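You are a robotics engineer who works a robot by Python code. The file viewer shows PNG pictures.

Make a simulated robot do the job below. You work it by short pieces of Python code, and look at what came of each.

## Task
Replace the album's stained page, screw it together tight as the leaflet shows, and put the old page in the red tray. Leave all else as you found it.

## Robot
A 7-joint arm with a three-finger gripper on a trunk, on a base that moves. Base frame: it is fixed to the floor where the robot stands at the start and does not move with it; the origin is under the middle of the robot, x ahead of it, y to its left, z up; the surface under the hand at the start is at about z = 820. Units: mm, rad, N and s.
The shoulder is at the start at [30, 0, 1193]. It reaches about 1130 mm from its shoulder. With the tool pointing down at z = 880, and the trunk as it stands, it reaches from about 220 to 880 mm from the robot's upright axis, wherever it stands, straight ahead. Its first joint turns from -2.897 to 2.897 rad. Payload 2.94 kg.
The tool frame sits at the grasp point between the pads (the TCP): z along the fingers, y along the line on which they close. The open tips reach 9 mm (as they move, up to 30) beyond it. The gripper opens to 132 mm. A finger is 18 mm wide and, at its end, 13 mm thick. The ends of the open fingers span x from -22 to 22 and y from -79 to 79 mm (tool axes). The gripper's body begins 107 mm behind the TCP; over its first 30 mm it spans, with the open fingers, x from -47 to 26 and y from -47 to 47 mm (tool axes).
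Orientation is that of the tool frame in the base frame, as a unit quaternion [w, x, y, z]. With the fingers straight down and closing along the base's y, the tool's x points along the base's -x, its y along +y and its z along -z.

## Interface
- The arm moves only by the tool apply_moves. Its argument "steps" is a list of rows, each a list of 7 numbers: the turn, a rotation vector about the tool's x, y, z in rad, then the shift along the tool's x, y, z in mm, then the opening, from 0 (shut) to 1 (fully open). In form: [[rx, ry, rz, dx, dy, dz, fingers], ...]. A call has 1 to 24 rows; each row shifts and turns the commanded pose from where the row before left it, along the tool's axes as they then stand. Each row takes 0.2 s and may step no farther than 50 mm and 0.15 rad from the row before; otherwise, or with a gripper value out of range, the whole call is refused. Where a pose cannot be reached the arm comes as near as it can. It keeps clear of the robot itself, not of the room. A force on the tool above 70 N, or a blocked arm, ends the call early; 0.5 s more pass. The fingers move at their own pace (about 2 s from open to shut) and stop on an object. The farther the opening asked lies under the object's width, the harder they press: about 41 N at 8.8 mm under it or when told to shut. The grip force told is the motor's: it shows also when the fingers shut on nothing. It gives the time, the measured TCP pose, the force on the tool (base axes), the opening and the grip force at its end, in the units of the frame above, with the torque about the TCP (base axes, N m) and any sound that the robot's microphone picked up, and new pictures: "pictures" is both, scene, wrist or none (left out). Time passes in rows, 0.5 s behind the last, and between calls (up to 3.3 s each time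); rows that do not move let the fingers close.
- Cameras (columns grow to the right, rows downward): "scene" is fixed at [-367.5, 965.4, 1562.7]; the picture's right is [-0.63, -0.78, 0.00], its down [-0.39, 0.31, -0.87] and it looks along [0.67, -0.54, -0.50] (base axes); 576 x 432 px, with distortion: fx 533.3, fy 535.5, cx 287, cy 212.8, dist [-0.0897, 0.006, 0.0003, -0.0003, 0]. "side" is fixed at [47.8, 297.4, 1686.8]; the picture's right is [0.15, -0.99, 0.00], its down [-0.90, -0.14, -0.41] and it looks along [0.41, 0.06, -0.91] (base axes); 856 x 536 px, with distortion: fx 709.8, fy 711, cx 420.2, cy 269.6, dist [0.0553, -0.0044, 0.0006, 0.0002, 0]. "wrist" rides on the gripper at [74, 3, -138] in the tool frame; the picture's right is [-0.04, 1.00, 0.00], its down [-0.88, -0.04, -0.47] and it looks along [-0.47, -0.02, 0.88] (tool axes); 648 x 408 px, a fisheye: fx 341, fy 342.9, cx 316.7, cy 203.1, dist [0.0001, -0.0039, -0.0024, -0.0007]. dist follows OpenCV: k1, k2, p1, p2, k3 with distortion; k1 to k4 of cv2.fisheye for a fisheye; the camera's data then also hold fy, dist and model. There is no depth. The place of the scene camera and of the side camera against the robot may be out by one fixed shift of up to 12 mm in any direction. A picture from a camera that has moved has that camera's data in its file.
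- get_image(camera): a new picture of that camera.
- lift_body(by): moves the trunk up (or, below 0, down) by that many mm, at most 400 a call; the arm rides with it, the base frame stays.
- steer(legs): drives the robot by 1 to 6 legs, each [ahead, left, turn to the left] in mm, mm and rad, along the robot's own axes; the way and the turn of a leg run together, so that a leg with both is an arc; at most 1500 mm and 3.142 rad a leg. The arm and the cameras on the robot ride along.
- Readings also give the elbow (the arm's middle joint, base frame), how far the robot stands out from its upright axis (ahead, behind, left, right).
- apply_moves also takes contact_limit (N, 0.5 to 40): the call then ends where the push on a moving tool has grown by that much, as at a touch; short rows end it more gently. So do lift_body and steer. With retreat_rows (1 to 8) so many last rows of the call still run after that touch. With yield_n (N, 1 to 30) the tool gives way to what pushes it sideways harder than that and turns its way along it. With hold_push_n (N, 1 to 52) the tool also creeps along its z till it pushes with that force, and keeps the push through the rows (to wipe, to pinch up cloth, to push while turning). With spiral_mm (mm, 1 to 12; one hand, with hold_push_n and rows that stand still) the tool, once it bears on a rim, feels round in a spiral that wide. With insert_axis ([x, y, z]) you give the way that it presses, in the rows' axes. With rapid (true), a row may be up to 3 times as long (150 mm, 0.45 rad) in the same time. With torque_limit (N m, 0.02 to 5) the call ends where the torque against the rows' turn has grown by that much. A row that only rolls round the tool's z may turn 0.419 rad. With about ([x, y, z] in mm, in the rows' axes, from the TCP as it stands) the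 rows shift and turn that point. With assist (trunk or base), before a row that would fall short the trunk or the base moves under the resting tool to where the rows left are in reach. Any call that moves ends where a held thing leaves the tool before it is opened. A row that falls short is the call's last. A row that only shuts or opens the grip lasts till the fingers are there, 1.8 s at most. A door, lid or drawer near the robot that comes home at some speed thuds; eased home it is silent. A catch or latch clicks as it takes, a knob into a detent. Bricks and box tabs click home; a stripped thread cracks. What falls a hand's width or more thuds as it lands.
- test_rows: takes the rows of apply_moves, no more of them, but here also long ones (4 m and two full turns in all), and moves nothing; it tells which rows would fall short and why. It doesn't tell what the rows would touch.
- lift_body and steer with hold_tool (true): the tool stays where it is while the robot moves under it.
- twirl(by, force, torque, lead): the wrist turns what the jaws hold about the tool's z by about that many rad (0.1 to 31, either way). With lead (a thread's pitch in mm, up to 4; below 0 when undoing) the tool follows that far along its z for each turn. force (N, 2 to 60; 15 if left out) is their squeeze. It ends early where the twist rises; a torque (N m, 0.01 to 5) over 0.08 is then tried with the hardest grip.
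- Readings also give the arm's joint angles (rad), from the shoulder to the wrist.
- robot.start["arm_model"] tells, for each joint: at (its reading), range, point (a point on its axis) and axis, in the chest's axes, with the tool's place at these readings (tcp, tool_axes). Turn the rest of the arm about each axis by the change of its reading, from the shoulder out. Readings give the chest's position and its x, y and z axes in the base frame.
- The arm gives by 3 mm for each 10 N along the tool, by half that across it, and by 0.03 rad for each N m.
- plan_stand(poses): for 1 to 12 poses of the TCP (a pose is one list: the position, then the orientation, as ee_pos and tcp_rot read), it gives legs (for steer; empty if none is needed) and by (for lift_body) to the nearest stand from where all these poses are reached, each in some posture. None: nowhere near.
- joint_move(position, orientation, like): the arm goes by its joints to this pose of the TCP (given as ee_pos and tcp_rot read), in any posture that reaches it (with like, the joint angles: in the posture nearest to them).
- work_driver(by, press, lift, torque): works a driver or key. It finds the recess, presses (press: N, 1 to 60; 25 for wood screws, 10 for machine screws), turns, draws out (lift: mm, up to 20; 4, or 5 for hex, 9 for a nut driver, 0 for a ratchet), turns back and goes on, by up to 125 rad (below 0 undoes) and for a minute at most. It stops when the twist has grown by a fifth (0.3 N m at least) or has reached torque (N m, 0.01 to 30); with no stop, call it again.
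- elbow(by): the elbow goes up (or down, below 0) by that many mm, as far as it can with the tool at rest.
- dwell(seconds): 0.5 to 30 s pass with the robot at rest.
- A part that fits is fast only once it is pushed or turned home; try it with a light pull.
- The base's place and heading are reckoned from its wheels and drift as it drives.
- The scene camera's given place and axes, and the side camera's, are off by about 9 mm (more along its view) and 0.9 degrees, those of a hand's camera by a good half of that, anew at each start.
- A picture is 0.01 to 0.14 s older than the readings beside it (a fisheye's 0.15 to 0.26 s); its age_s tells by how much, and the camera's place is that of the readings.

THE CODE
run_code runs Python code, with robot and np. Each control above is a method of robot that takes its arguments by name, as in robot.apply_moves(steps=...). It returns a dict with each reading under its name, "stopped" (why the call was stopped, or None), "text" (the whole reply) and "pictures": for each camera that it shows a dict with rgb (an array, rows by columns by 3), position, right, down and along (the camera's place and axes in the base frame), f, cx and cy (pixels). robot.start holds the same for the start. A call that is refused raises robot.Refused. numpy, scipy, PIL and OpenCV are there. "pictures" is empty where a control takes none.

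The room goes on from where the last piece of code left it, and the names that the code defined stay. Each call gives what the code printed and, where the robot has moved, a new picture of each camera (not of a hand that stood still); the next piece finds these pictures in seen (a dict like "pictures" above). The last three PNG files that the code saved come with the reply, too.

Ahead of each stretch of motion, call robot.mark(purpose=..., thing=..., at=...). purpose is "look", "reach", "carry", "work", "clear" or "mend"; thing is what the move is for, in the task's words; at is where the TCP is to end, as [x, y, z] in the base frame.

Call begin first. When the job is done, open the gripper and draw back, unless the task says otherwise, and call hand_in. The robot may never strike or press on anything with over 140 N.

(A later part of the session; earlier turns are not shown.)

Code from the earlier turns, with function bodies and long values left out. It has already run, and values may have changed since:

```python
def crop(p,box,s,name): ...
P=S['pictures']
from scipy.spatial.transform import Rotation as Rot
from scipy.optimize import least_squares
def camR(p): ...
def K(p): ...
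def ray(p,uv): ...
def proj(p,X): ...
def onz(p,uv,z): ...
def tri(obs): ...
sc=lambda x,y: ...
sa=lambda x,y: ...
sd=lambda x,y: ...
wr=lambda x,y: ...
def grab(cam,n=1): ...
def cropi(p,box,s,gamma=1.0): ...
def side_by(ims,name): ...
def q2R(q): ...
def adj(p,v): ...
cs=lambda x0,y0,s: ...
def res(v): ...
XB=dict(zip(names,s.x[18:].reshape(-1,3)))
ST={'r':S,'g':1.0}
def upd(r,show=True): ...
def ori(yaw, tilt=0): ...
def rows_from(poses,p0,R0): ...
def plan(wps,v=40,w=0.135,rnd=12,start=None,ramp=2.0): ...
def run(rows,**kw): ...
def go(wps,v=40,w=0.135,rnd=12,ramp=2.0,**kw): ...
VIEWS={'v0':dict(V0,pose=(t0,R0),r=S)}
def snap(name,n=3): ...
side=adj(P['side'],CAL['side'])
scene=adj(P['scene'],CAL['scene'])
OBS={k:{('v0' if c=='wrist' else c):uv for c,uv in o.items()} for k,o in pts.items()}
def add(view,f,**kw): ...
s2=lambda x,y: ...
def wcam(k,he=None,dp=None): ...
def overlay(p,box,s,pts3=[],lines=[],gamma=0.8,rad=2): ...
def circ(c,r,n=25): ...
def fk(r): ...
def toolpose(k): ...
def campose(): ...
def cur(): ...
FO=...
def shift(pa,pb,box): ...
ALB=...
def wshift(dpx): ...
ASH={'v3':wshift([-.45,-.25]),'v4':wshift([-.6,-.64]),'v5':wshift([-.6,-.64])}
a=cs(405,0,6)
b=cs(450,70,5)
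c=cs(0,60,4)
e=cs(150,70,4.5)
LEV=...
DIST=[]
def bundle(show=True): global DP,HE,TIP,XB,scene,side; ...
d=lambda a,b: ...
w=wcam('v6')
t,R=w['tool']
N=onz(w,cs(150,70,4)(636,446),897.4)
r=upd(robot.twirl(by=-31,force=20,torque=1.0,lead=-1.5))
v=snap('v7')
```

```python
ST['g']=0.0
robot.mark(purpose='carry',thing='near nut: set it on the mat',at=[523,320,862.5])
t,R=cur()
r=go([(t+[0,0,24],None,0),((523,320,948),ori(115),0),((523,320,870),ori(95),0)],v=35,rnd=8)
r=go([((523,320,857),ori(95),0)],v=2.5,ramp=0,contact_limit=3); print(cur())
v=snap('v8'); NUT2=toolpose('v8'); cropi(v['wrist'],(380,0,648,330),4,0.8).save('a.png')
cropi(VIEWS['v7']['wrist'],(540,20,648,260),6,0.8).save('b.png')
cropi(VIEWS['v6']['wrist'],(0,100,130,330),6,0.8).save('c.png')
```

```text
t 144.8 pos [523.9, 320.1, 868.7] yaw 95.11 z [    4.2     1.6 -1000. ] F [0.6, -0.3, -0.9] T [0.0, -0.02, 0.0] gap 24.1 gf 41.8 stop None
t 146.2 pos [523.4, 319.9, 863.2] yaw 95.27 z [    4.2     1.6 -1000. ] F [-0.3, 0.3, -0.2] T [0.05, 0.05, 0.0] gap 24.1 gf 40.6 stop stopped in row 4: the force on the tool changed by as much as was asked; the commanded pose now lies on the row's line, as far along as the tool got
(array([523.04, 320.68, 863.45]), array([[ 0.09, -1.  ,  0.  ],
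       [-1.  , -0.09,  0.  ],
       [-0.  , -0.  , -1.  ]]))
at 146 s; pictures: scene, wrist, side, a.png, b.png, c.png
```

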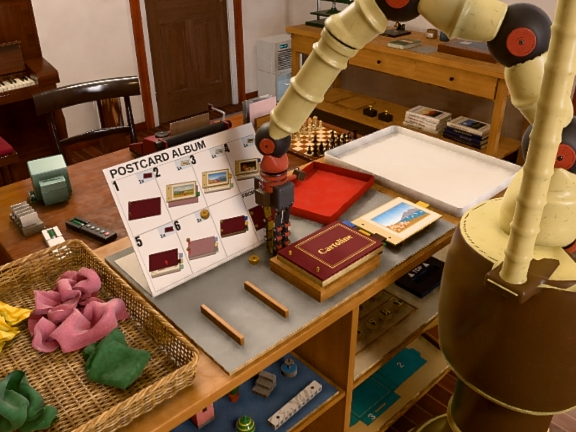

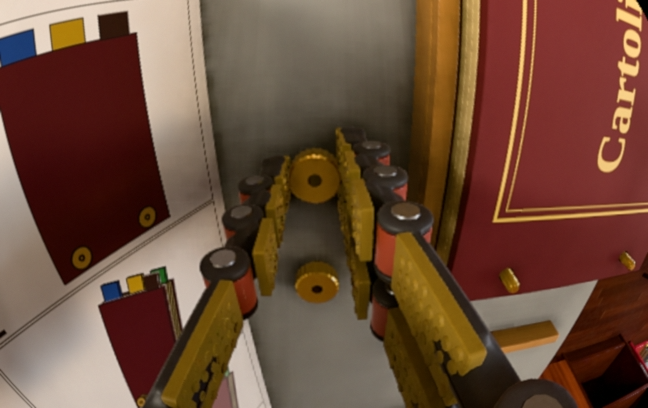

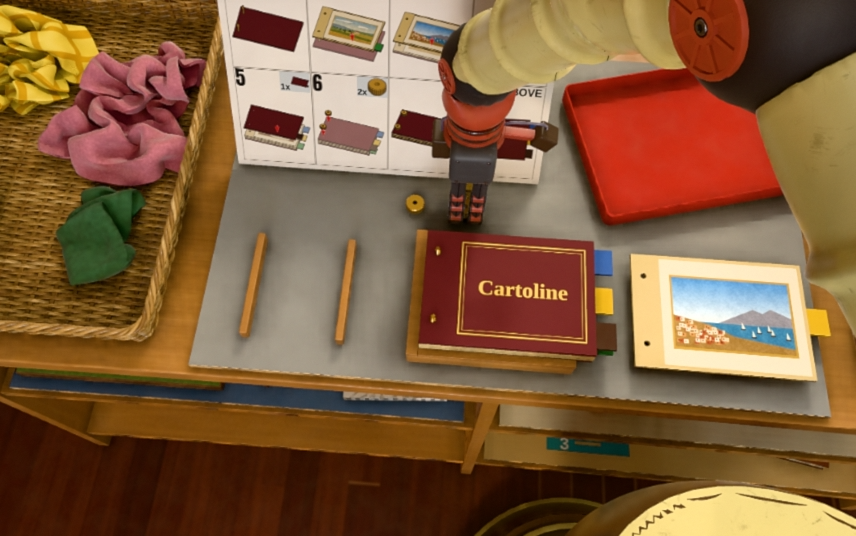

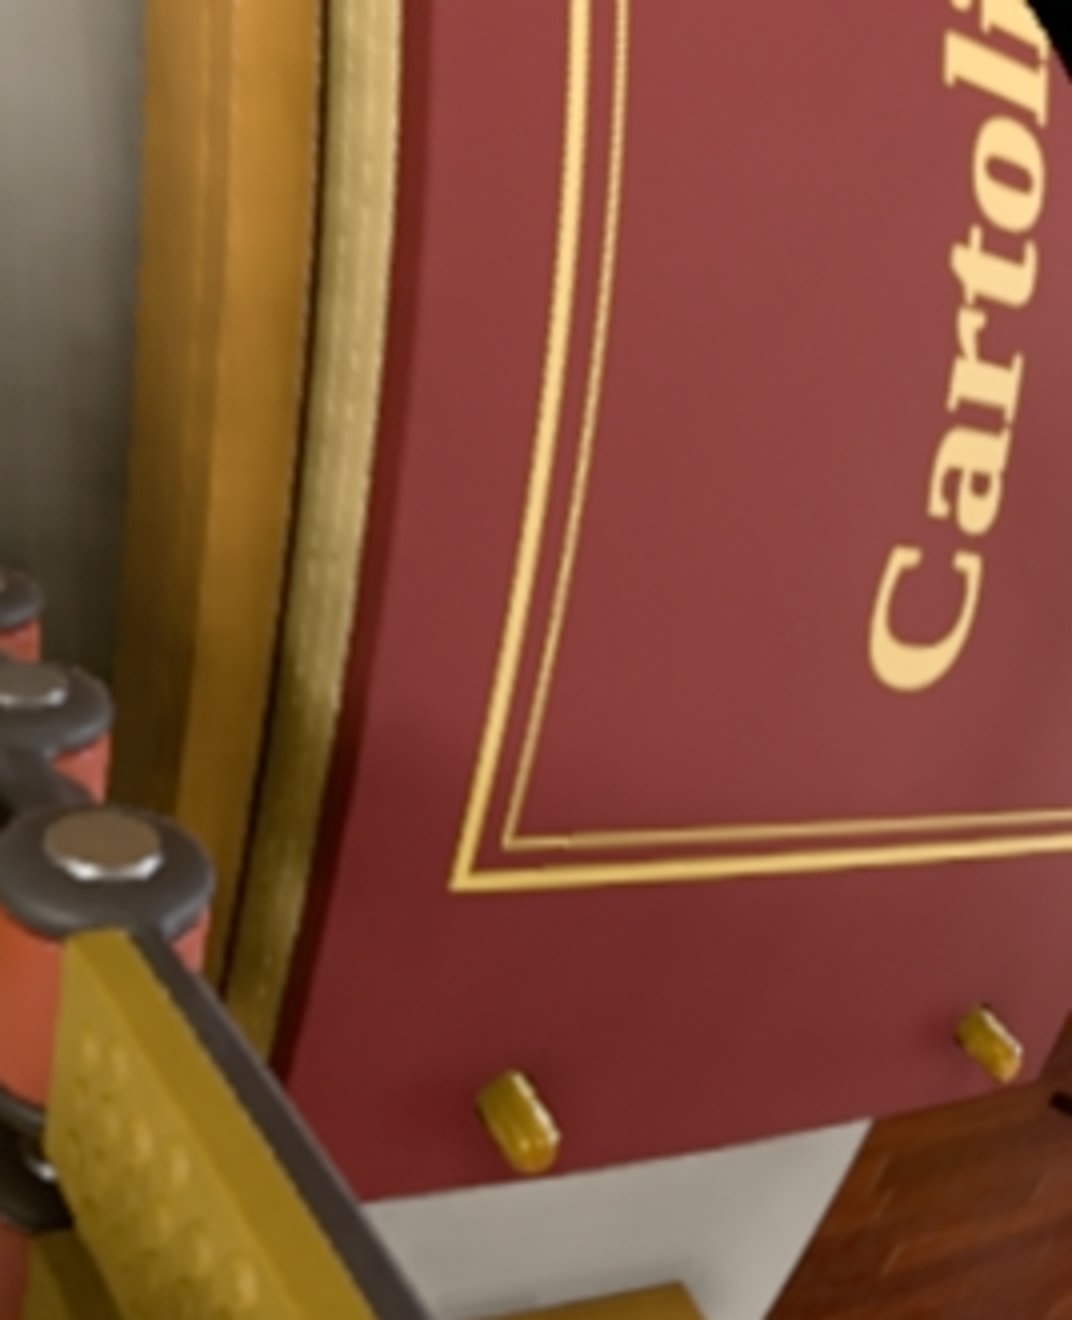

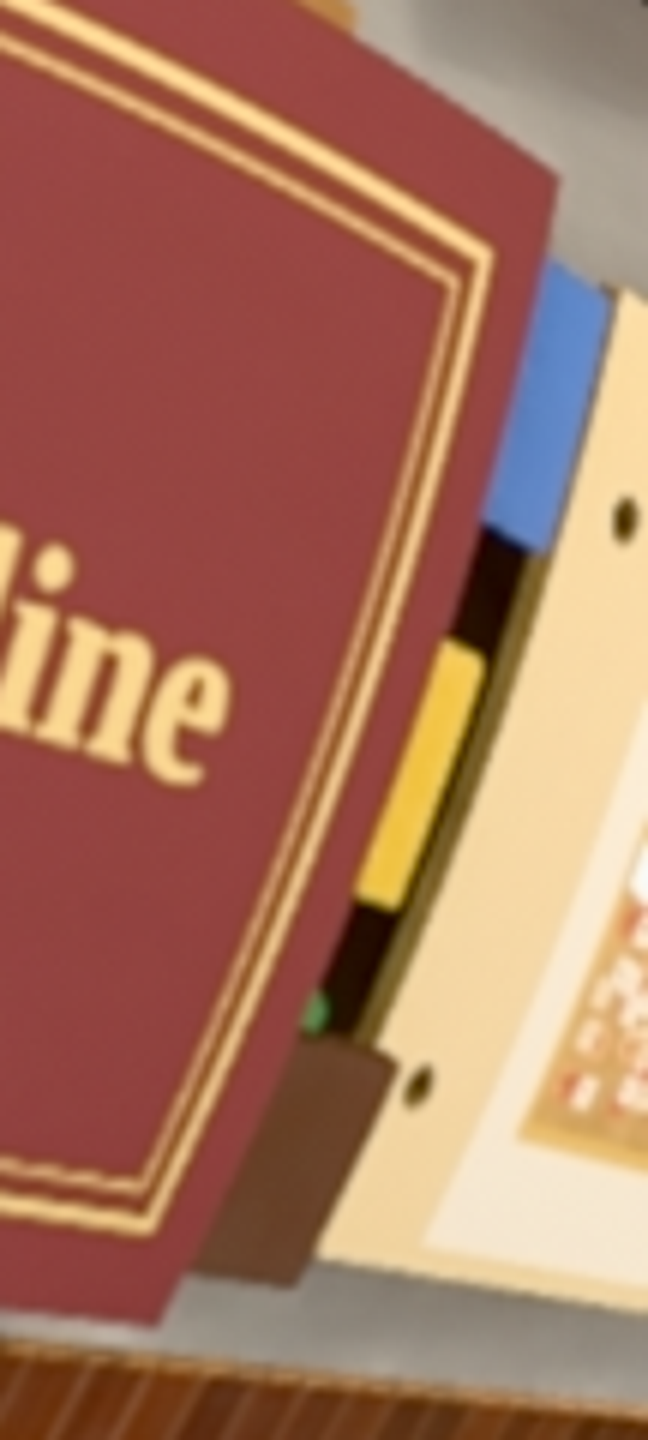

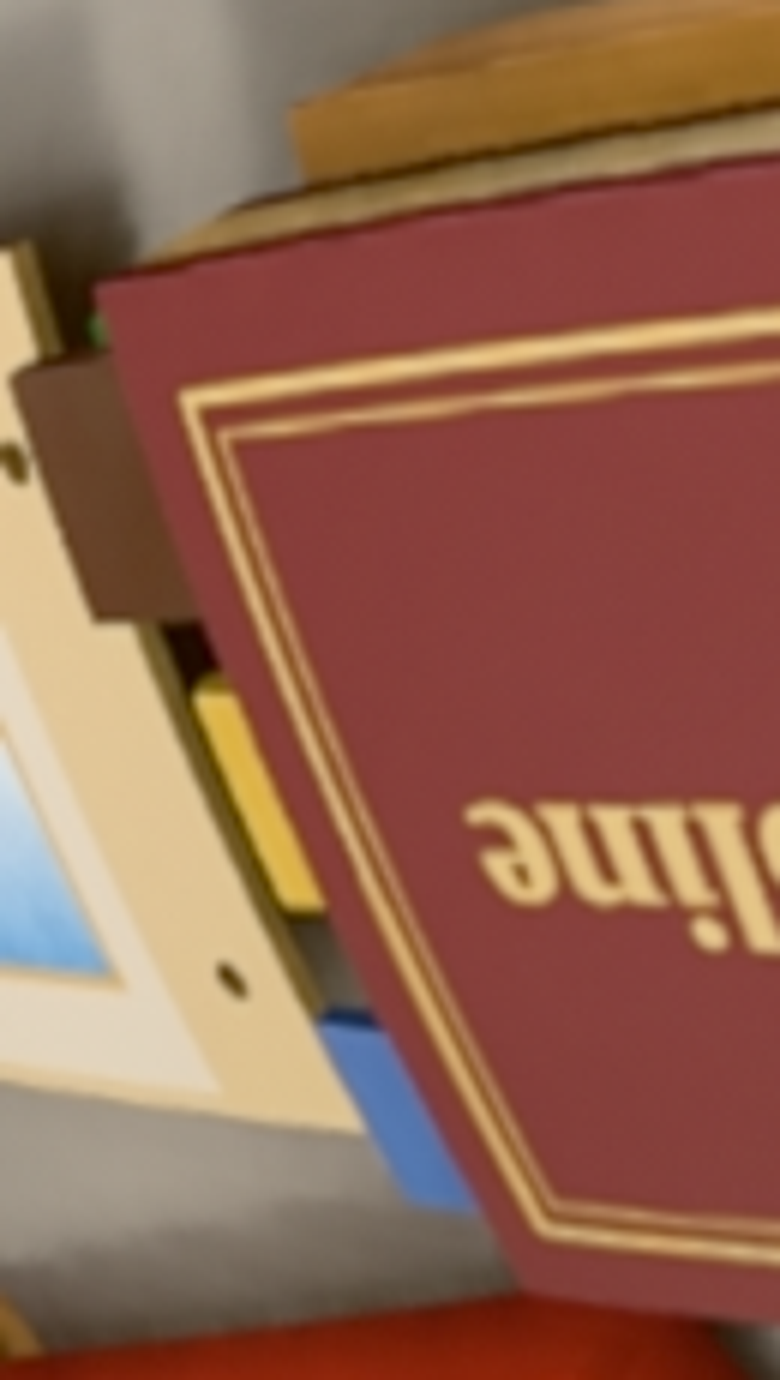

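```python
hd=np.degrees(np.arctan2(*(XB['blkFL']-XB['blkNL'])[[1,0]])); print('block heading',hd,np.degrees(np.arctan2(*(XB['covFL']-XB['covFR'])[[1,0]])),np.degrees(np.arctan2(*(XB['goldNL']-XB['goldNR'])[[1,0]])),'new',np.degrees(np.arctan2(*(XB['newFL']-XB['newFR'])[[1,0]])))
HD=4.25
U=np.array([np.cos(np.radians(HD)),np.sin(np.radians(HD)),0]); Vv=np.array([-U[1],U[0],0]); Z=np.array([0,0,1.]); RA=np.c_[U,Vv,Z]
O=(XB['covFR']+XB['covNR'])/2; O[2]=0
A=lambda X:(np.array(X)-O)@RA
W=lambda x:O+np.array(x,float)@RA.T
print('; '.join('%s %s'%(k,A(XB[k]).round(1)) for k in XB))
def onplane(p,uv,pt,n):
    d=ray(p,uv); return p['position']+d*((pt-p['position'])@n)/(d@n)
w5=wcam('v5',HE,DP['v5']); a=cs(405,0,6); pf=XB['covFL']+ASH['v5']
print([A(onplane(w5,a(*q),pf,U)).round(1) for q in[(413,1001),(377,966),(292,888),(505,20),(456,20),(343,20)]])
pF=XB['nutF']+ASH['v5']; dd=ray(w5,a(934,855)); k=np.linalg.lstsq(dd[:2,None],(pF-w5['position'])[:2],rcond=None)[0]; top=w5['position']+k*dd; print('post top',top,pF)
print('flat dia',np.linalg.norm(onz(w5,a(944,821),top[2])-onz(w5,a(924,890),top[2])),'shaft',np.linalg.norm(ray(w5,a(897,773))-ray(w5,a(855,860)))*(k+6),'hole',np.linalg.norm(onz(w5,a(856,736),882.3)-onz(w5,a(826,854),882.3)))
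print('basket rim',[A(tri([(side,s_),(scene,c_)])[0]).round(0) for s_,c_ in [((150,335),(196,367))]], [A(onz(side,q,z)).round(0) for q in[(158,310),(175,240),(195,160)] for z in(860,900)])
print('white tray',[A(onz(side,q,855)).round(0) for q in[(810,45),(830,170),(855,290)]])
print('red tray',[A(onz(VIEWS and side,q,855)).round(0) for q in[(563,88),(607,222),(826,178),(765,53)]])
print(tri([(side,(607,217)),(scene,sa(745,208)),(wcam('v0',HE,DP['v0']),wr(615,378))]))
for nm,box in dict(text=(475,275,572,305),goldNL=(450,322,475,340),goldFR=(570,243,592,265)).items():
    print(nm,A(O+wshift(shift(VIEWS['v0']['side'],VIEWS['v8']['side'],box)[0])))
```

```text
block heading 4.236100538082395 94.12731250647391 94.20042457069367 new 93.95605609728682
nutF [ 45.1 194.2 897.4]; nutN [-44.6 194.5 897.4]; covFL [ 74.5 209.1 882.2]; covNL [-74.1 209.3 882. ]; covFR [ 74.1   0.2 882.2]; covNR [-74.1  -0.2 882.4]; goldFL [ 61.4 164.7 882.7]; goldFR [ 61.5  10.3 882.5]; newFL [ 74.8 -52.4 853.6]; newFR [  73.8 -261.3  853.6]; newNR [ -74.7 -260.9  853.6]; newNL [-74.8 -51.2 853.7]; holeF [ 44.6 -67.4 853.7]; holeN [-45.1 -67.3 853.7]; blueF [ 66.5 -24.  874.9]; ntabF [  16.  -285.3  853.7]; ntabN [ -17.8 -284.6  853.7]; goldNL [-61.6 164.6 882.5]; blkFL [ 84.7 224.  862. ]; blkNL [-83.6 224.1 862. ]; blkNLb [-84.  223.7 829.9]; goldNR [-61.7  10.  882.5]; blueN [ 32.8 -23.5 874.9]; yelF [ 16.9 -23.6 871.2]; yelN [-17.3 -23.6 871.3]; brnF [-33.7 -22.9 882.2]; brnN [-65.9 -23.1 882.3]; blkFLb [ 83.4 224.  829.8]; nutF3 [ 45.4 194.5 900.8]; r1Fo [ 69.  312.2 850.4]; r2Fo [ 69.2 429.8 850.4]; r1No [-67.2 312.4 850.4]; r2No [-67.2 430.8 850.4]; r1Fb [ 69.6 305.8 829.9]; r2Fb [ 69.2 425.7 829.9]; r1Nb [-69.1 305.5 829.9]
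[array([ 75.3, 209.9, 882. ]), array([ 75.3, 209.9, 876.3]), array([ 75.3, 210.2, 861.2]), array([ 75.3, 152. , 882.1]), array([ 75.3, 151.8, 876. ]), array([ 75.3, 151.1, 859.4])]
post top [432.55 346.38 893.22] [432.45 346.03 897.37]
flat dia 4.373955810444312 shaft [6.2] hole 7.946555256139451
basket rim [array([-78., 541., 852.])] [array([-51., 533., 860.]), array([-65., 516., 900.]), array([ 45., 533., 860.]), array([ 27., 516., 900.]), array([167., 533., 860.]), array([142., 516., 900.])]
white tray [array([ 430., -321.,  855.]), array([ 218., -319.,  855.]), array([  45., -323.,  855.])]
red tray [array([330.,  33., 855.]), array([117., -24., 855.]), array([ 205., -312.,  855.]), array([ 412., -256.,  855.])]
(array([522.24, 135.96, 863.63]), [array([-0.4,  0.1]), array([1.1, 0.2]), array([1.5, 2.2])])
text [-0.33  0.31  0.  ]
goldNL [-0.65  0.23  0.  ]
goldFR [-0.11  0.51  0.  ]
at 146 s; pictures: none, as the robot has not moved
```

```python
TILT=30; RG=ori(90+HD,TILT); EG=np.array([-13.5,0,31.0])
def tcp_for(E,R=RG): return np.array(E)-R@EG
Ecov=W([-50.1,0.4,882.3]); tg=tcp_for(Ecov); print(tg)
t,R=cur()
ST['g']=40/132
rows,poses=plan([(t+[0,0,30],None,None),((510,305,950),ori(95,3),42/132),(tg+[5,5,60],RG,None),(tg+[0,0,22],RG,None)],v=38,rnd=10,ramp=3)
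tt=robot.test_rows(steps=rows)['text']; print(len(rows),tt)
# reach checks for the later stations
more=rows_from([(tcp_for(W(x)),RG,0.3) for x in[(-50,0,882),(-50,275,930),(-50,275,856),(50,275,861),(50,0,876),(0,-261,855)]],t,R)
print(robot.test_rows(steps=more)['text'])
if 'every row' in tt:
    robot.mark(purpose='clear',thing='near nut on the mat',at=[523,320,900])
    run([[0,0,0,0,0,0,40/132]])
    robot.mark(purpose='reach',thing="album cover's tab",at=list(tg))
    r=run(rows); print(r['joint angles'])
    v=snap('v9'); w=wcam('v9'); print(w['tool'][0]-tg)
    def outline(uc,wt,z=0,L=209.3,Wd=74.3,tl=23.7): return np.array([(uc-wt,0,z),(-Wd,0,z),(-Wd,L,z),(Wd,L,z),(Wd,0,z),(uc+wt,0,z),(uc+wt,-tl,z),(uc-wt,-tl,z),(uc-wt,0,z)],float)
    overlay(w,(0,0,648,408),2.4,[],[W(outline(-50,16,882.3)+[-.2,.4,0])]).save('a.png')
```

```text
[353.15 117.72 902.4 ]
13 every row is in reach
every row is in reach
t 147.1 pos [523.1, 320.2, 863.5] yaw 95.27 z [    4.2     1.6 -1000. ] F [0.5, 0.3, 0.0] T [0.0, -0.03, 0.04] gap 39.8 gf 0.0 stop None
t 150.1 pos [353.2, 117.0, 924.8] yaw 94.04 z [ -40.4  500.1 -865. ] F [-0.1, 0.6, 0.3] T [0.0, 0.0, -0.04] gap 42.5 gf 0.1 stop None
[0.056, -0.216, 1.056, 1.941, 0.932, 0.668, -2.527]
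[-0.86  1.27 23.42]
at 150 s; pictures: scene, wrist, side, a.png
```

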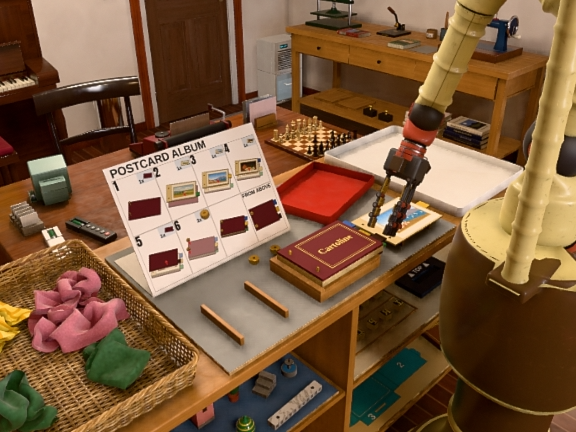

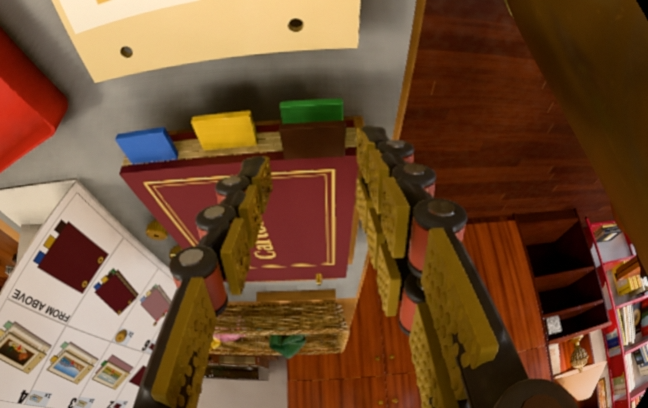

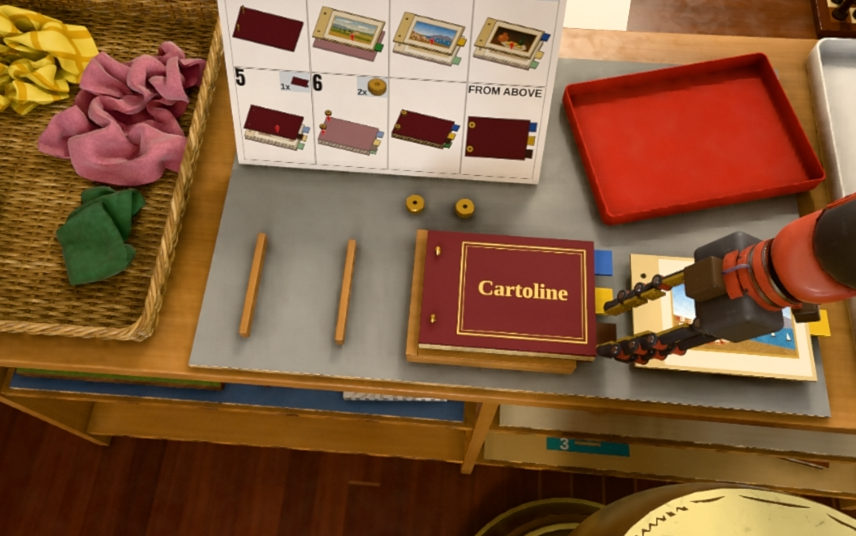

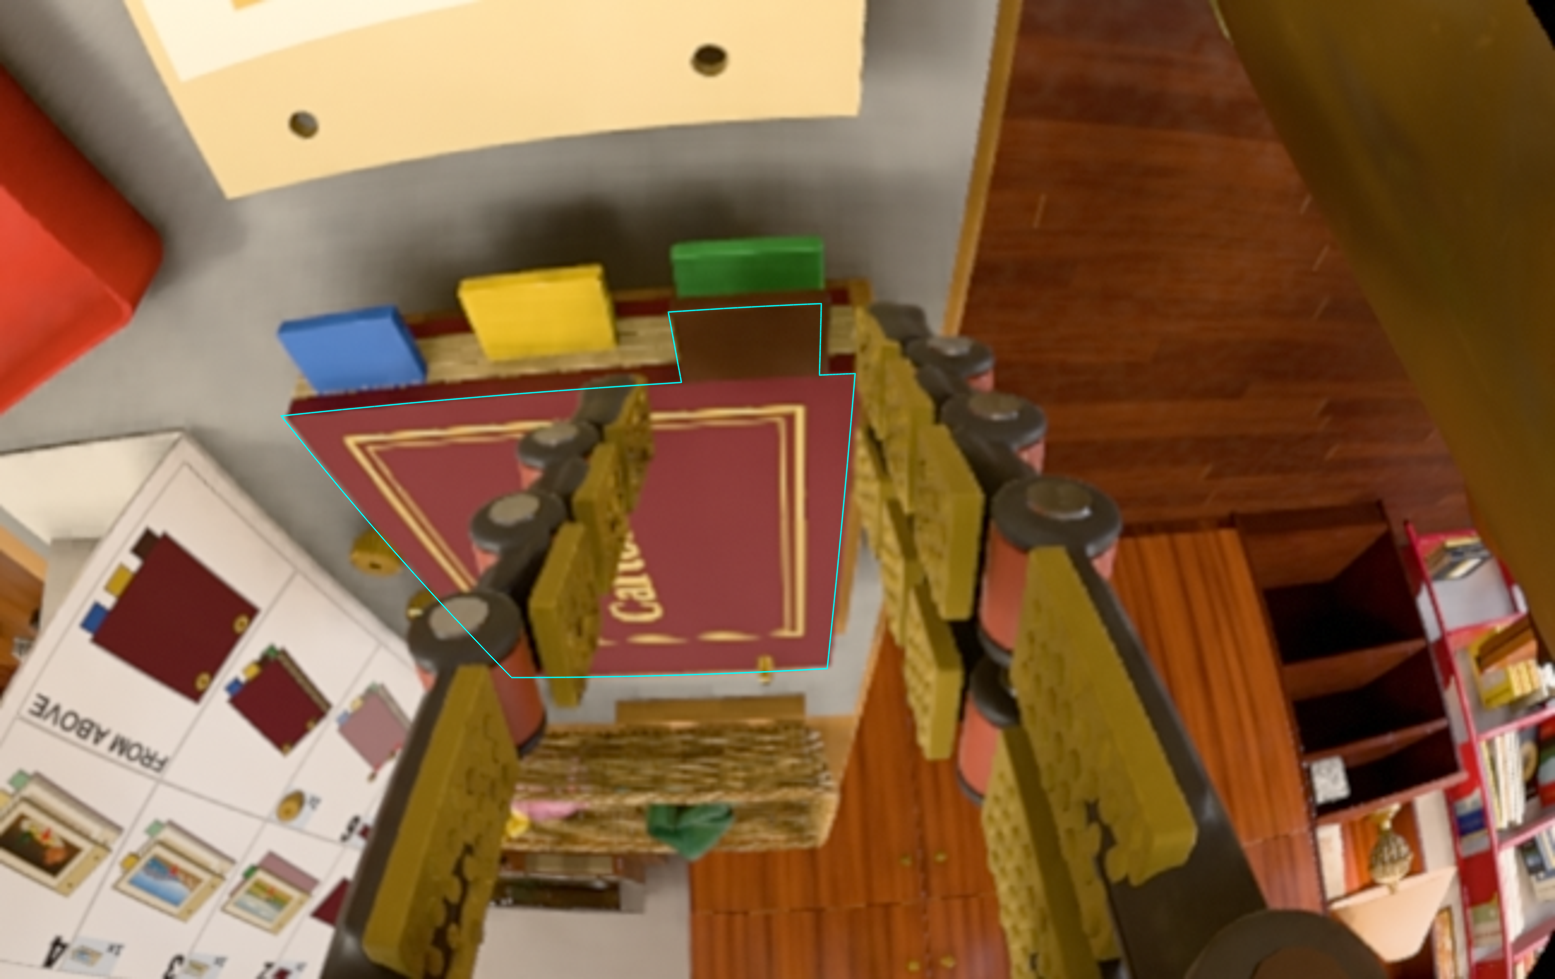

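```python
cropi(VIEWS['v9']['wrist'],(80,10,400,200),4.8,0.6).save('a.png')
cropi(VIEWS['v9']['wrist'],(230,220,380,310),8,0.7).save('b.png')
```

```text
at 150 s; pictures: a.png, b.png
```

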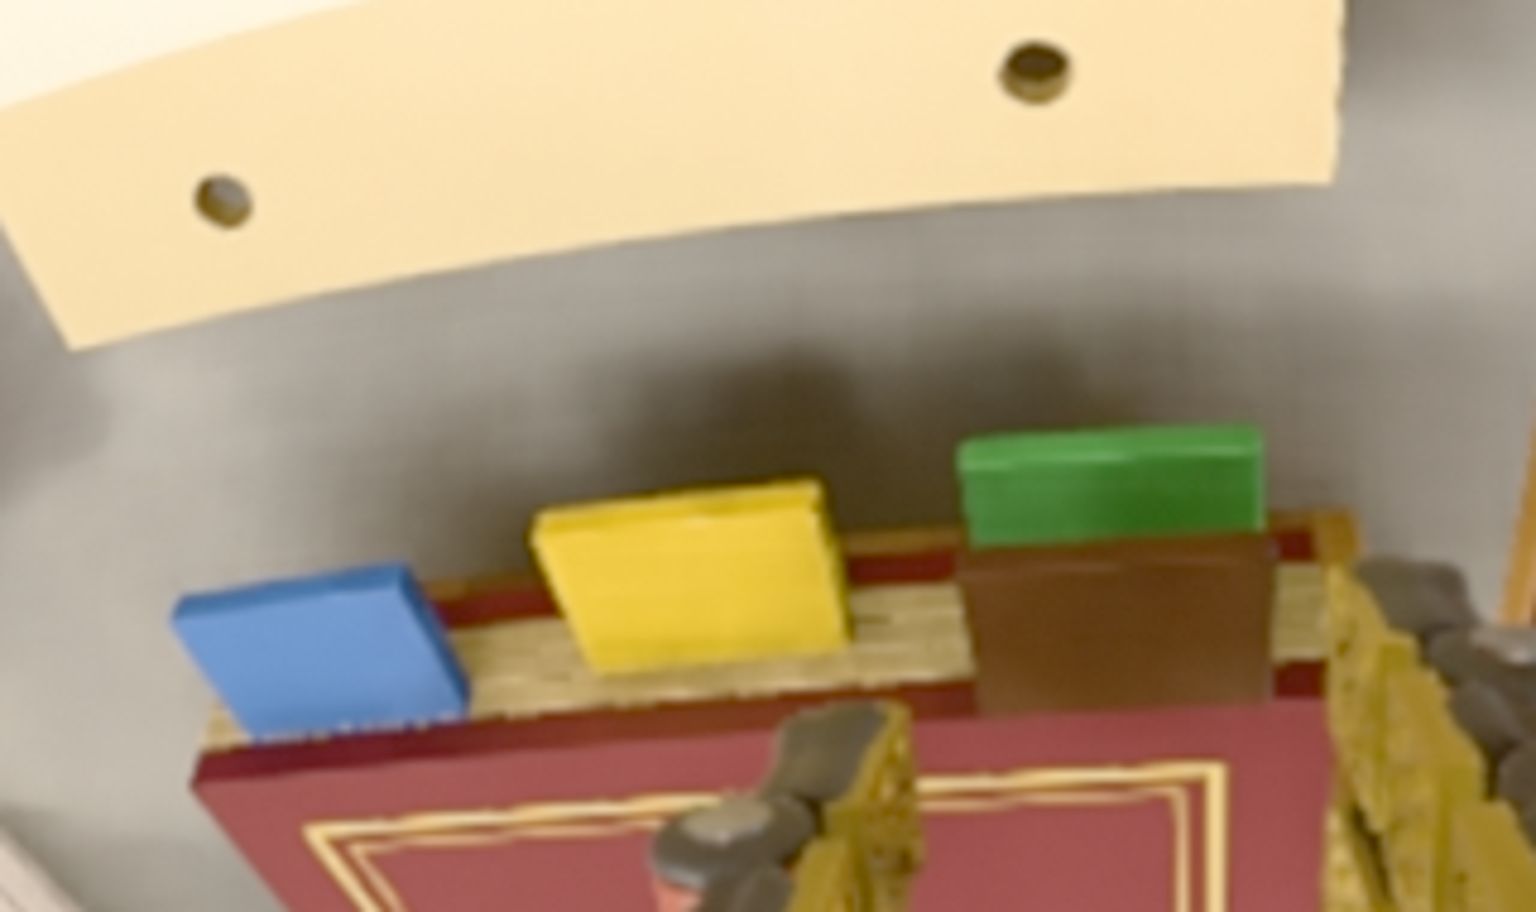

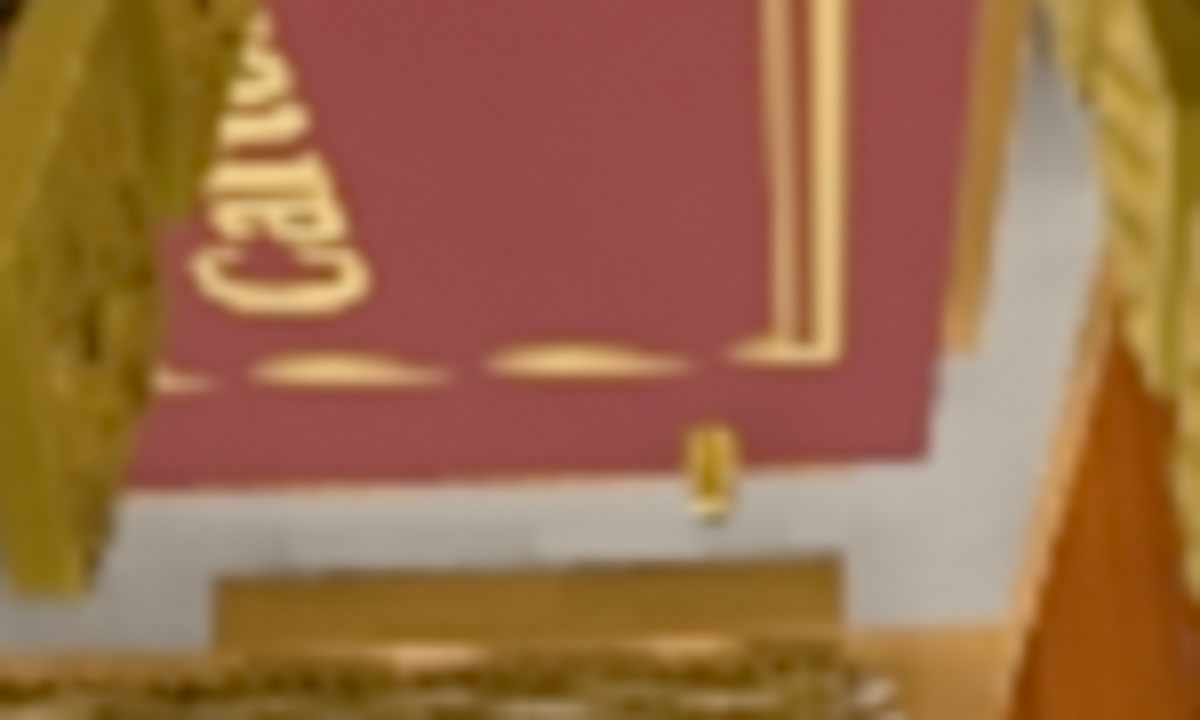

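```python
a=cs(80,10,4.8); b=cs(230,220,8)
add('v9',a,newFL=(73,351),newNL=(1332,183),holeF=(223,201),holeN=(1035,72),covFR=(190,786),goldFR=(300,826),goldNR=(1227,762))
add('v9',b,covNL=(927,459),goldNL=(840,363),blkNL=(976,352))
ASH['v9']=RA@[-.3,.35,0]
for k in('brnF','brnN','blueF','blueN','yelF','yelN'): OBS.pop(k)
LEV=[g for g in LEV if 'blueF' not in g and 'yelF' not in g]
bundle(False)
print('; '.join('%s %s'%(k,A(XB[k]).round(1)) for k in XB))
w=wcam('v9',HE,DP['v9']); t,R=w['tool']; zc=XB['covFR'][2]
print([A(onz(w,a(*q),zc)).round(1) for q in[(957,578),(1275,566),(981,715),(1273,699)]])
print('green',[A(onz(w,a(*q),zc-16)).round(1) for q in[(957,472),(1265,455)]],'yel',[A(onz(w,a(*q),zc-11)).round(1) for q in[(530,535),(815,503),(598,675),(833,655)]],'blue',[A(onz(w,a(*q),zc-6)).round(1) for q in[(171,622),(397,586),(252,742),(458,718)]])
print('hole dia',np.linalg.norm(onz(w,a(1000,72),854)-onz(w,a(1070,72),854)))
print(A(t),Rot.from_matrix(RG.T@R).as_rotvec()*1000)
```

```text
scene rms 0.30 [('blkNLb', array([-0.3,  0.9]))]
side rms 0.23 []
v0 rms 0.34 [('covFL', array([-0.9,  0.3]))]
v1 rms 0.30 []
v2 rms 0.47 [('covNL', array([-1.5,  0.9]))]
v3 rms 0.40 [('covNL', array([-1.3,  0.4]))]
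v4 rms 0.25 []
v5 rms 0.40 [('blkFLb', array([ 1.3, -0. ]))]
v9 rms 0.27 []
finger v0 -9 -1 wrist [-0.05  4.1 ]
finger v1 -22 1 wrist [-0.29  2.44]
cost 102.31056279604769 HE [-6.4   1.17 11.62] [-0.26 -0.36  0.26] scene [-3.72 18.6  16.05] [ 0.27 -0.59  0.23] side [ 1.29  7.11 -2.72] [0.29 0.16 0.02] tip {'v0': array([-0.66,  0.59]), 'v1': array([-0.38,  0.32]), 'v2': array([0.25, 0.09]), 'v3': array([0.36, 0.  ])} ins 0.3734084446509609
v0 [0.17 0.44 0.47] [ 1.32 -0.06 -0.72]
v1 [-0.72  0.25 -0.23] [ 1.65 -0.3  -0.72]
v2 [-0.59 -0.1   1.43] [-0.64  1.92  1.06]
v3 [ 0.09 -0.06 -0.68] [0.23 0.11 1.07]
v4 [ 0.56 -0.33 -0.69] [-1.19 -1.98 -0.9 ]
v5 [-0.31  0.03 -0.08] [ 0.19 -0.05  0.21]
v9 [ 0.83 -0.29  0.1 ] [ 2.27  0.48 -1.27]
nutF [ 45.  194.4 897.6]; nutN [-44.7 194.8 897.6]; covFL [ 74.5 209.1 882.5]; covNL [-74.2 209.6 882.1]; covFR [ 73.6   0.3 882.4]; covNR [-74.4   0.3 882.7]; goldFL [ 61.3 164.8 883. ]; goldFR [ 61.   10.5 882.8]; newFL [ 74.2 -51.8 854.1]; newFR [  72.8 -260.6  854.1]; newNR [ -75.5 -260.1  854.1]; newNL [-75.4 -51.2 854.1]; holeF [ 44.1 -66.9 854.3]; holeN [-45.6 -66.6 854.2]; ntabF [  15.1 -284.5  854.2]; ntabN [ -18.6 -283.8  854.2]; goldNL [-61.7 165.  883. ]; blkFL [ 84.7 224.1 862.1]; blkNL [-83.7 224.4 861.9]; blkNLb [-84.  224.1 830.1]; goldNR [-61.9  10.6 882.8]; blkFLb [ 83.3 224.1 830. ]; nutF3 [ 45.3 194.6 901.1]; r1Fo [ 69.2 312.2 850.7]; r2Fo [ 69.6 429.8 850.7]; r1No [-67.  312.7 850.7]; r2No [-66.8 431.1 850.7]; r1Fb [ 69.7 305.9 830.1]; r2Fb [ 69.6 425.7 830.1]; r1Nb [-69.  305.9 830.1]
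[array([-33.9, -23.2, 882.4]), array([-67.3, -22.3, 882.4]), array([-33.7,  -0.1, 882.4]), array([-67.5,  -0. , 882.4])]
green [array([-33.4, -23.6, 866.4]), array([-67.6, -23.4, 866.4])] yel [array([ 15.6, -25.2, 871.4]), array([-18.1, -25.4, 871.4]), array([ 15.1,   0. , 871.4]), array([-15.3,   0.1, 871.4])] blue [array([ 64.3, -24.2, 876.4]), array([ 31.7, -24.7, 876.4]), array([ 64.8,   0.1, 876.4]), array([ 33.4,  -0.2, 876.4])]
hole dia 6.883125986494597
[-50.05 -25.81 925.92] [-5.83 -3.44  6.97]
at 150 s; pictures: none, as the robot has not moved
```

```python
Ecov=W([-50.6,0,882.4]); tg=tcp_for(Ecov)
rows,_=plan([(tg,RG,39/132)],v=5,start=(t,R),ramp=1.5)
r=run(rows,contact_limit=2.5)
v=snap('v10'); w=wcam('v10'); print(w['tool'][0]-tg)
overlay(w,(180,80,440,240),6,[],[W(outline(-50.6,16.8,882.4))],gamma=.6).save('a.png')
cropi(w,(60,10,420,290),4,0.6).save('b.png')
side_by([cropi(v['scene'],(350,200,420,270),10,0.6),cropi(v['side'],(575,300,655,370),10,0.6)],'c.png')
```

```text
t 152.4 pos [353.7, 116.4, 901.9] yaw 94.09 z [ -34.3  499.1 -865.9] F [0.3, 0.2, -0.9] T [0.01, 0.0, -0.01] gap 38.9 gf 0.0 stop None
[-1.94 -0.91 -0.29]
at 152 s; pictures: scene, wrist, side, a.png, b.png, c.png
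```

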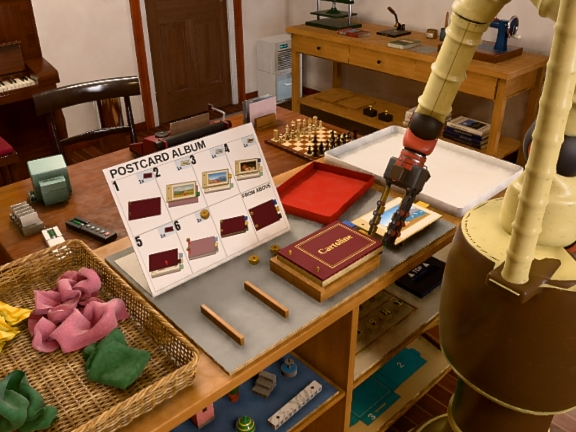

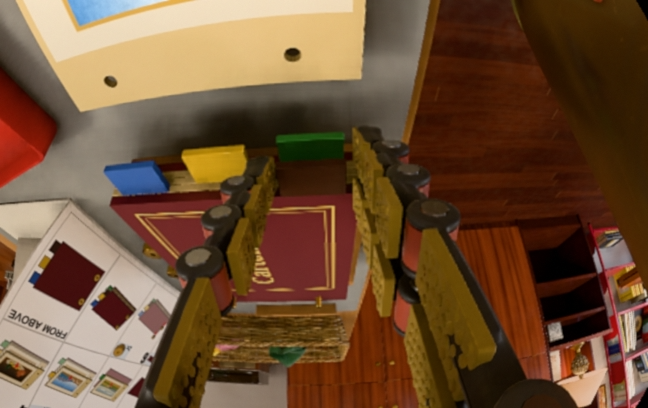

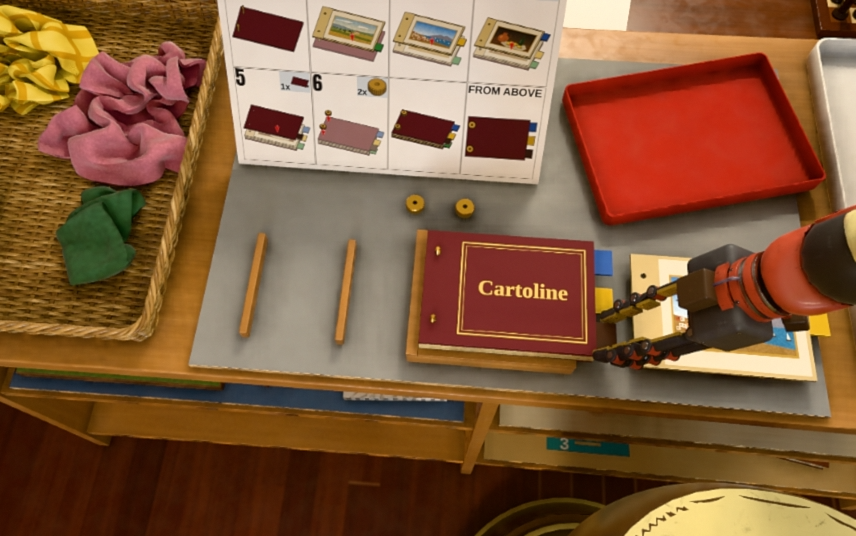

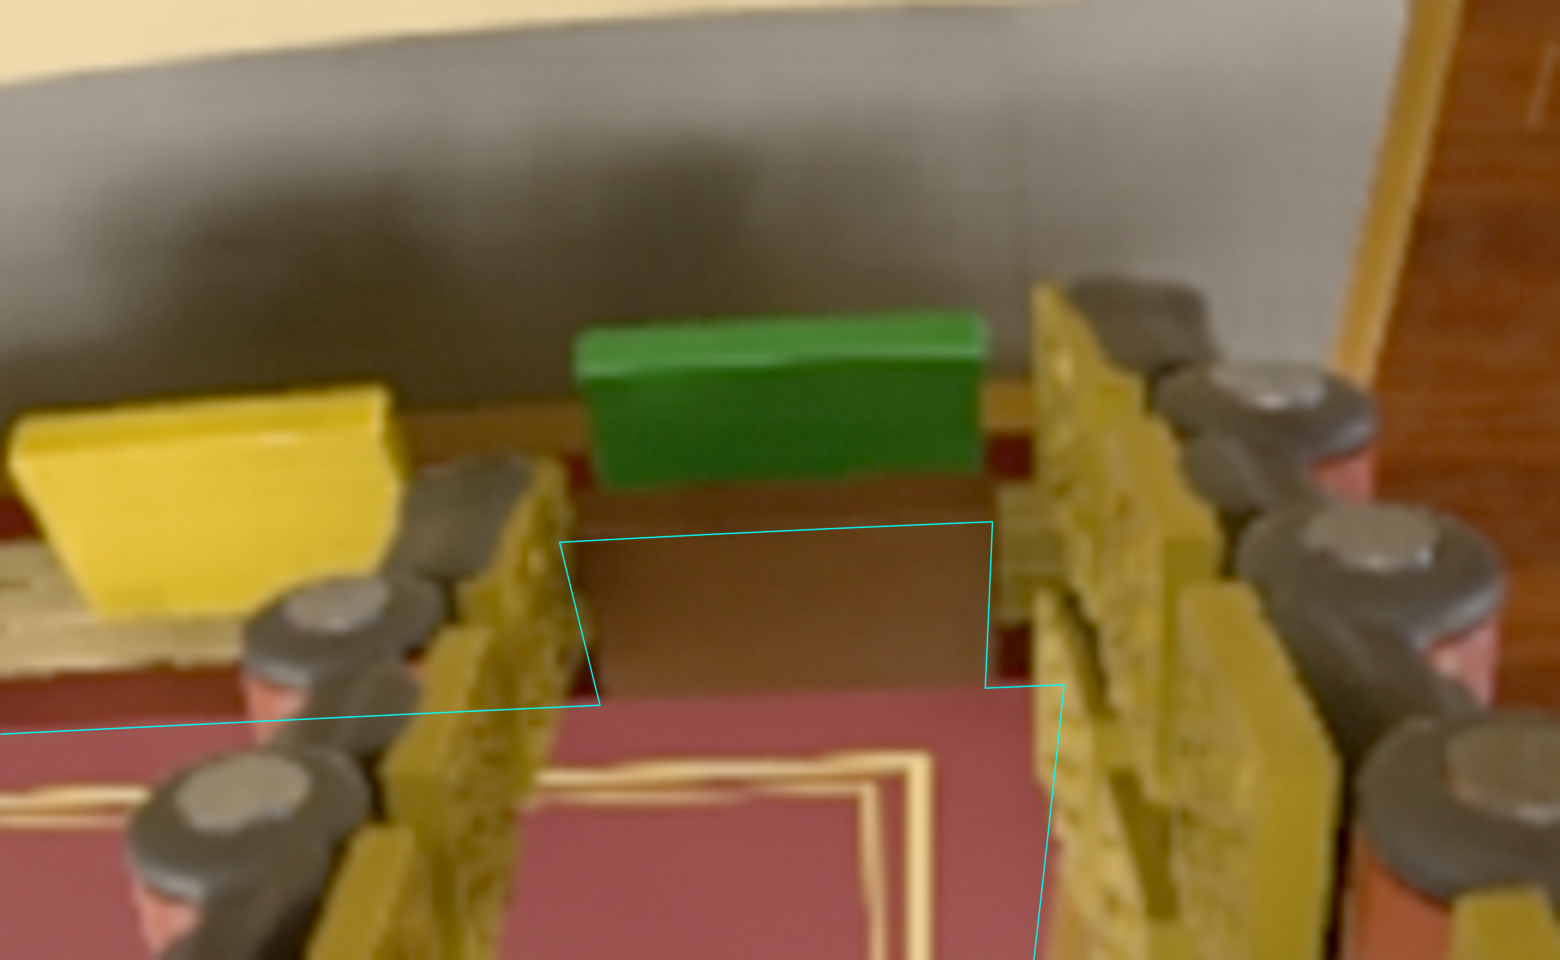

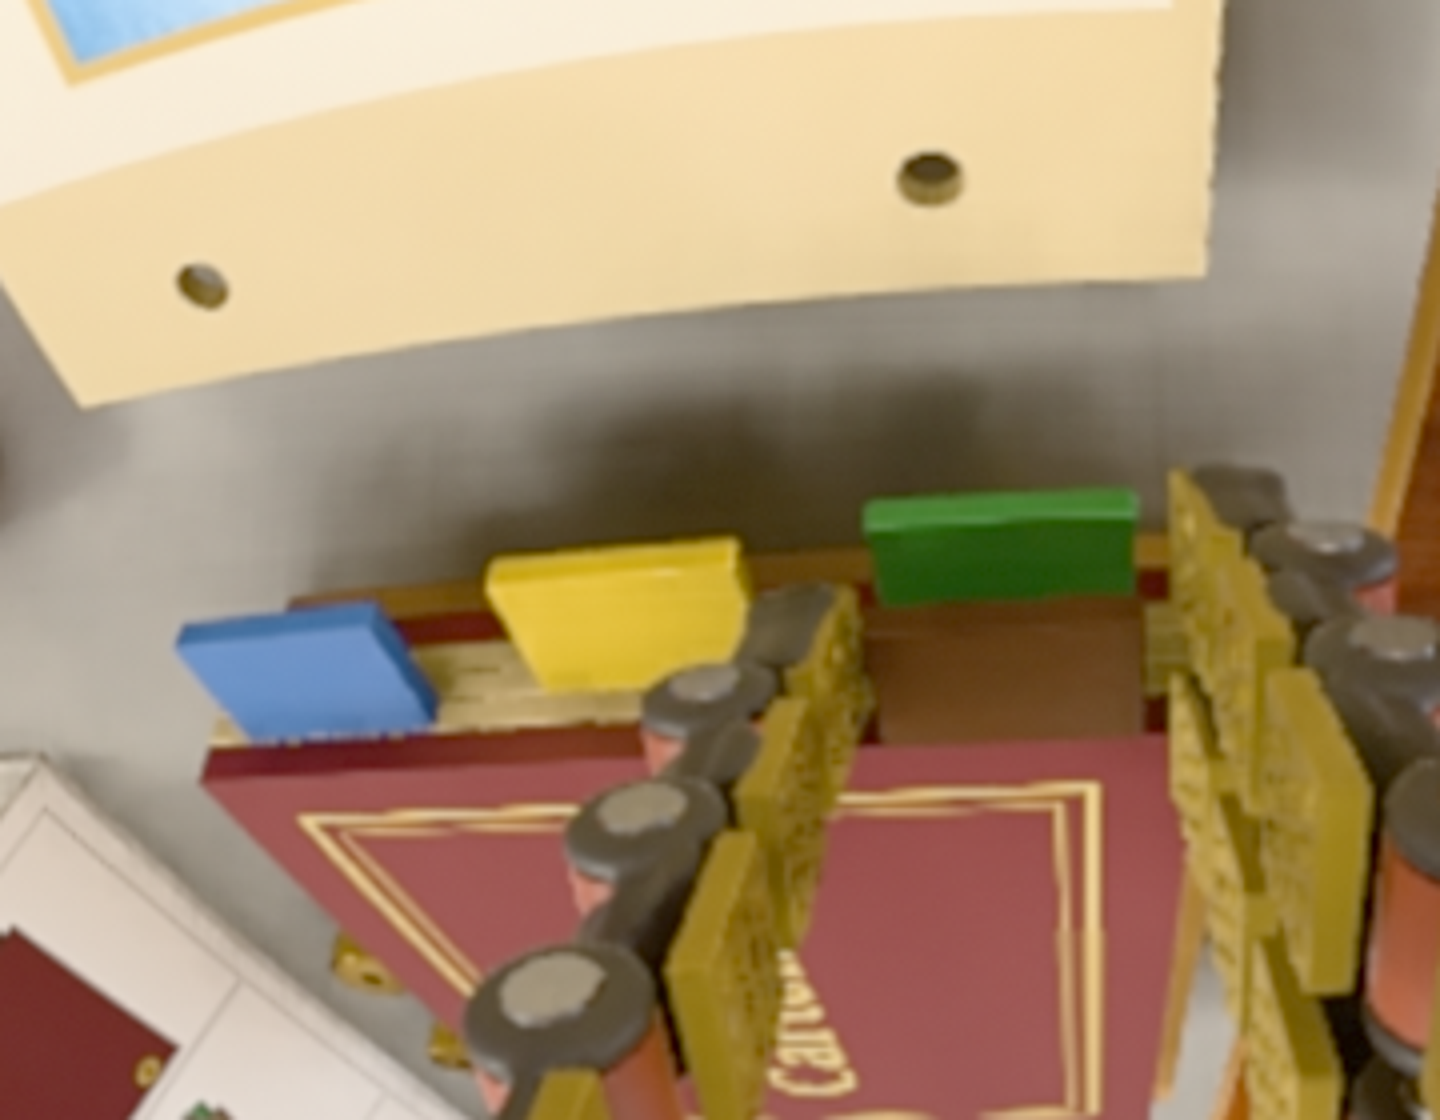

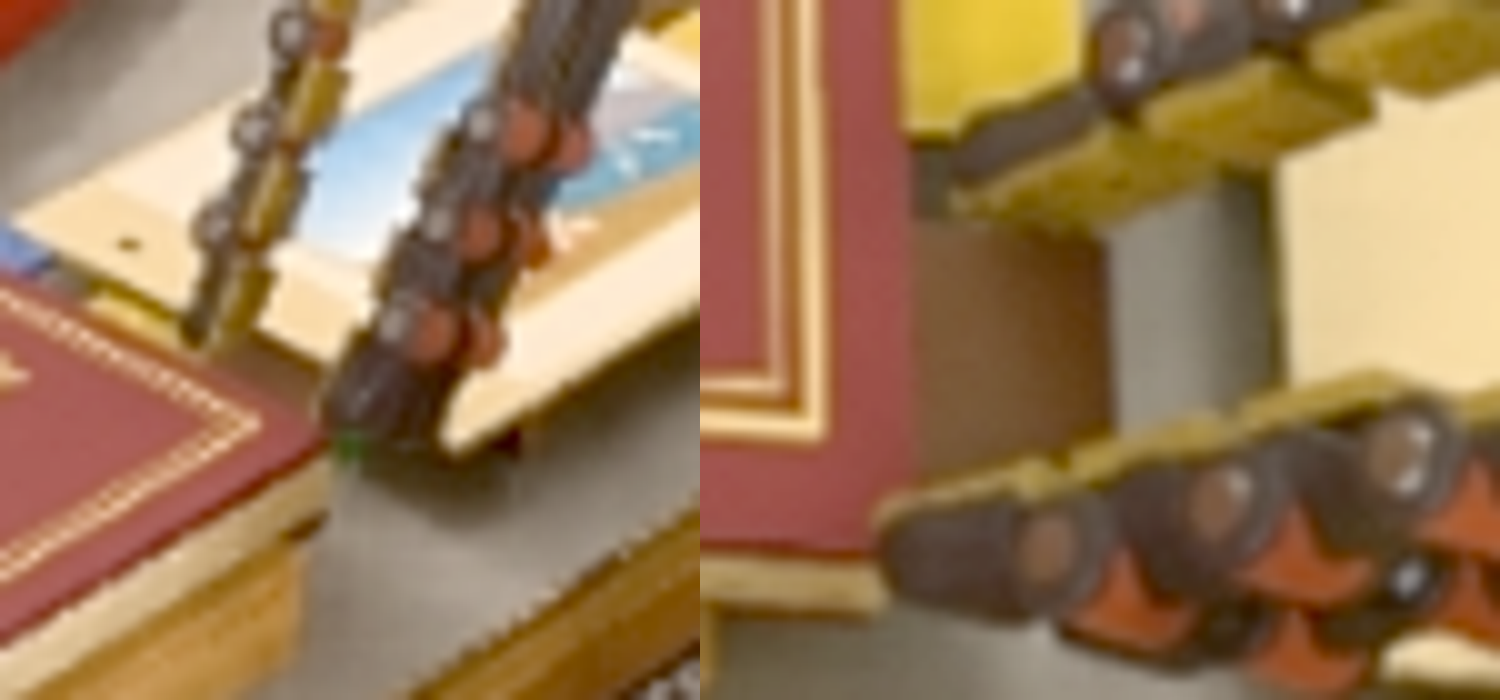

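```python
def pnp(k,obs,sp=1.0,sr=.003):
    X=np.array([o[0] for o in obs]); uv=np.array([o[1] for o in obs])
    f=lambda d:np.r_[((proj(wcam(k,HE,d),X)-uv)/.35).ravel(),d[:3]/sp,d[3:]/sr]
    s=least_squares(f,np.zeros(6),loss='soft_l1',x_scale=[1,1,1,.003,.003,.003]); DP[k]=s.x
    print('pnp',k,s.x[:3],s.x[3:]*1000,'rms',np.sqrt((f(s.x)[:-6]**2).mean())*.35); return wcam(k,HE,s.x)
b=cs(60,10,4); sh=ASH['v9']
w=pnp('v10',[(XB['newFL'],b(84,410)),(XB['newNL'],b(1206,275)),(XB['holeF'],b(202,286)),(XB['holeN'],b(930,179)),(XB['covFR']+sh,b(200,781)),(XB['goldFR']+sh,b(294,816)),(XB['goldNR']+sh,b(1102,782)),(XB['goldNL']+sh,b(1100,1118))])
t,R=w['tool']; print('E in tool',R.T@(Ecov-t),'rot err',Rot.from_matrix(R@RG.T).as_rotvec()*1000)
a=cs(180,80,6)
print([A(onz(w,a(*q),882.4)).round(1) for q in[(580,538),(1000,522),(603,700),(996,686)]])
```

```text
pnp v10 [0.79 0.75 0.14] [-0.94 -0.87 -1.86] rms 0.37552703024540274
E in tool [-13.67  -0.98  30.9 ] rot err [-0.67 -2.92 -4.42]
[array([-34.6, -23.2, 882.4]), array([-67.2, -22.7, 882.4]), array([-33.3,   0.1, 882.4]), array([-67.5,   0.7, 882.4])]
at 152 s; pictures: none, as the robot has not moved
```

```python
r=run([[0,0,0,0,-0.7,0,39/132],[0,0,0,0,0,0,0],[0,0,0,0,0,0,0]]); print(r.get('mean force'))
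v=snap('v11')
if r['finger_gap']>28 and np.linalg.norm(r['force'])<6:
    robot.mark(purpose='carry',thing='album cover: lift it off the posts and lay it on the rails',at=list(tcp_for(W([-50,282,857]))))
    t,R=cur()
    r=go([(t+[0,0,24],None,0)],v=4,ramp=1.5,contact_limit=6)
    v=snap('v12')
side_by([cropi(VIEWS[k]['wrist'],(200,110,400,320),3.9,0.6) for k in('v11','v12')],'a.png')
cropi(v['scene'],(260,190,420,305),8,0.7).save('c.png')
```

```text
t 153.9 pos [353.4, 116.0, 902.1] yaw 94.01 z [ -33.8  496.4 -867.4] F [-0.5, -0.6, 1.3] T [-0.01, 0.02, 0.02] gap 33.5 gf 41.1 stop None
[-0.12, -0.55, 0.88]
t 155.8 pos [353.2, 117.1, 924.6] yaw 93.97 z [ -36.   491.3 -870.2] F [0.1, 0.1, -1.2] T [-0.19, 0.05, 0.0] gap 33.5 gf 40.6 stop None
at 156 s; pictures: scene, wrist, side, a.png, c.png
```

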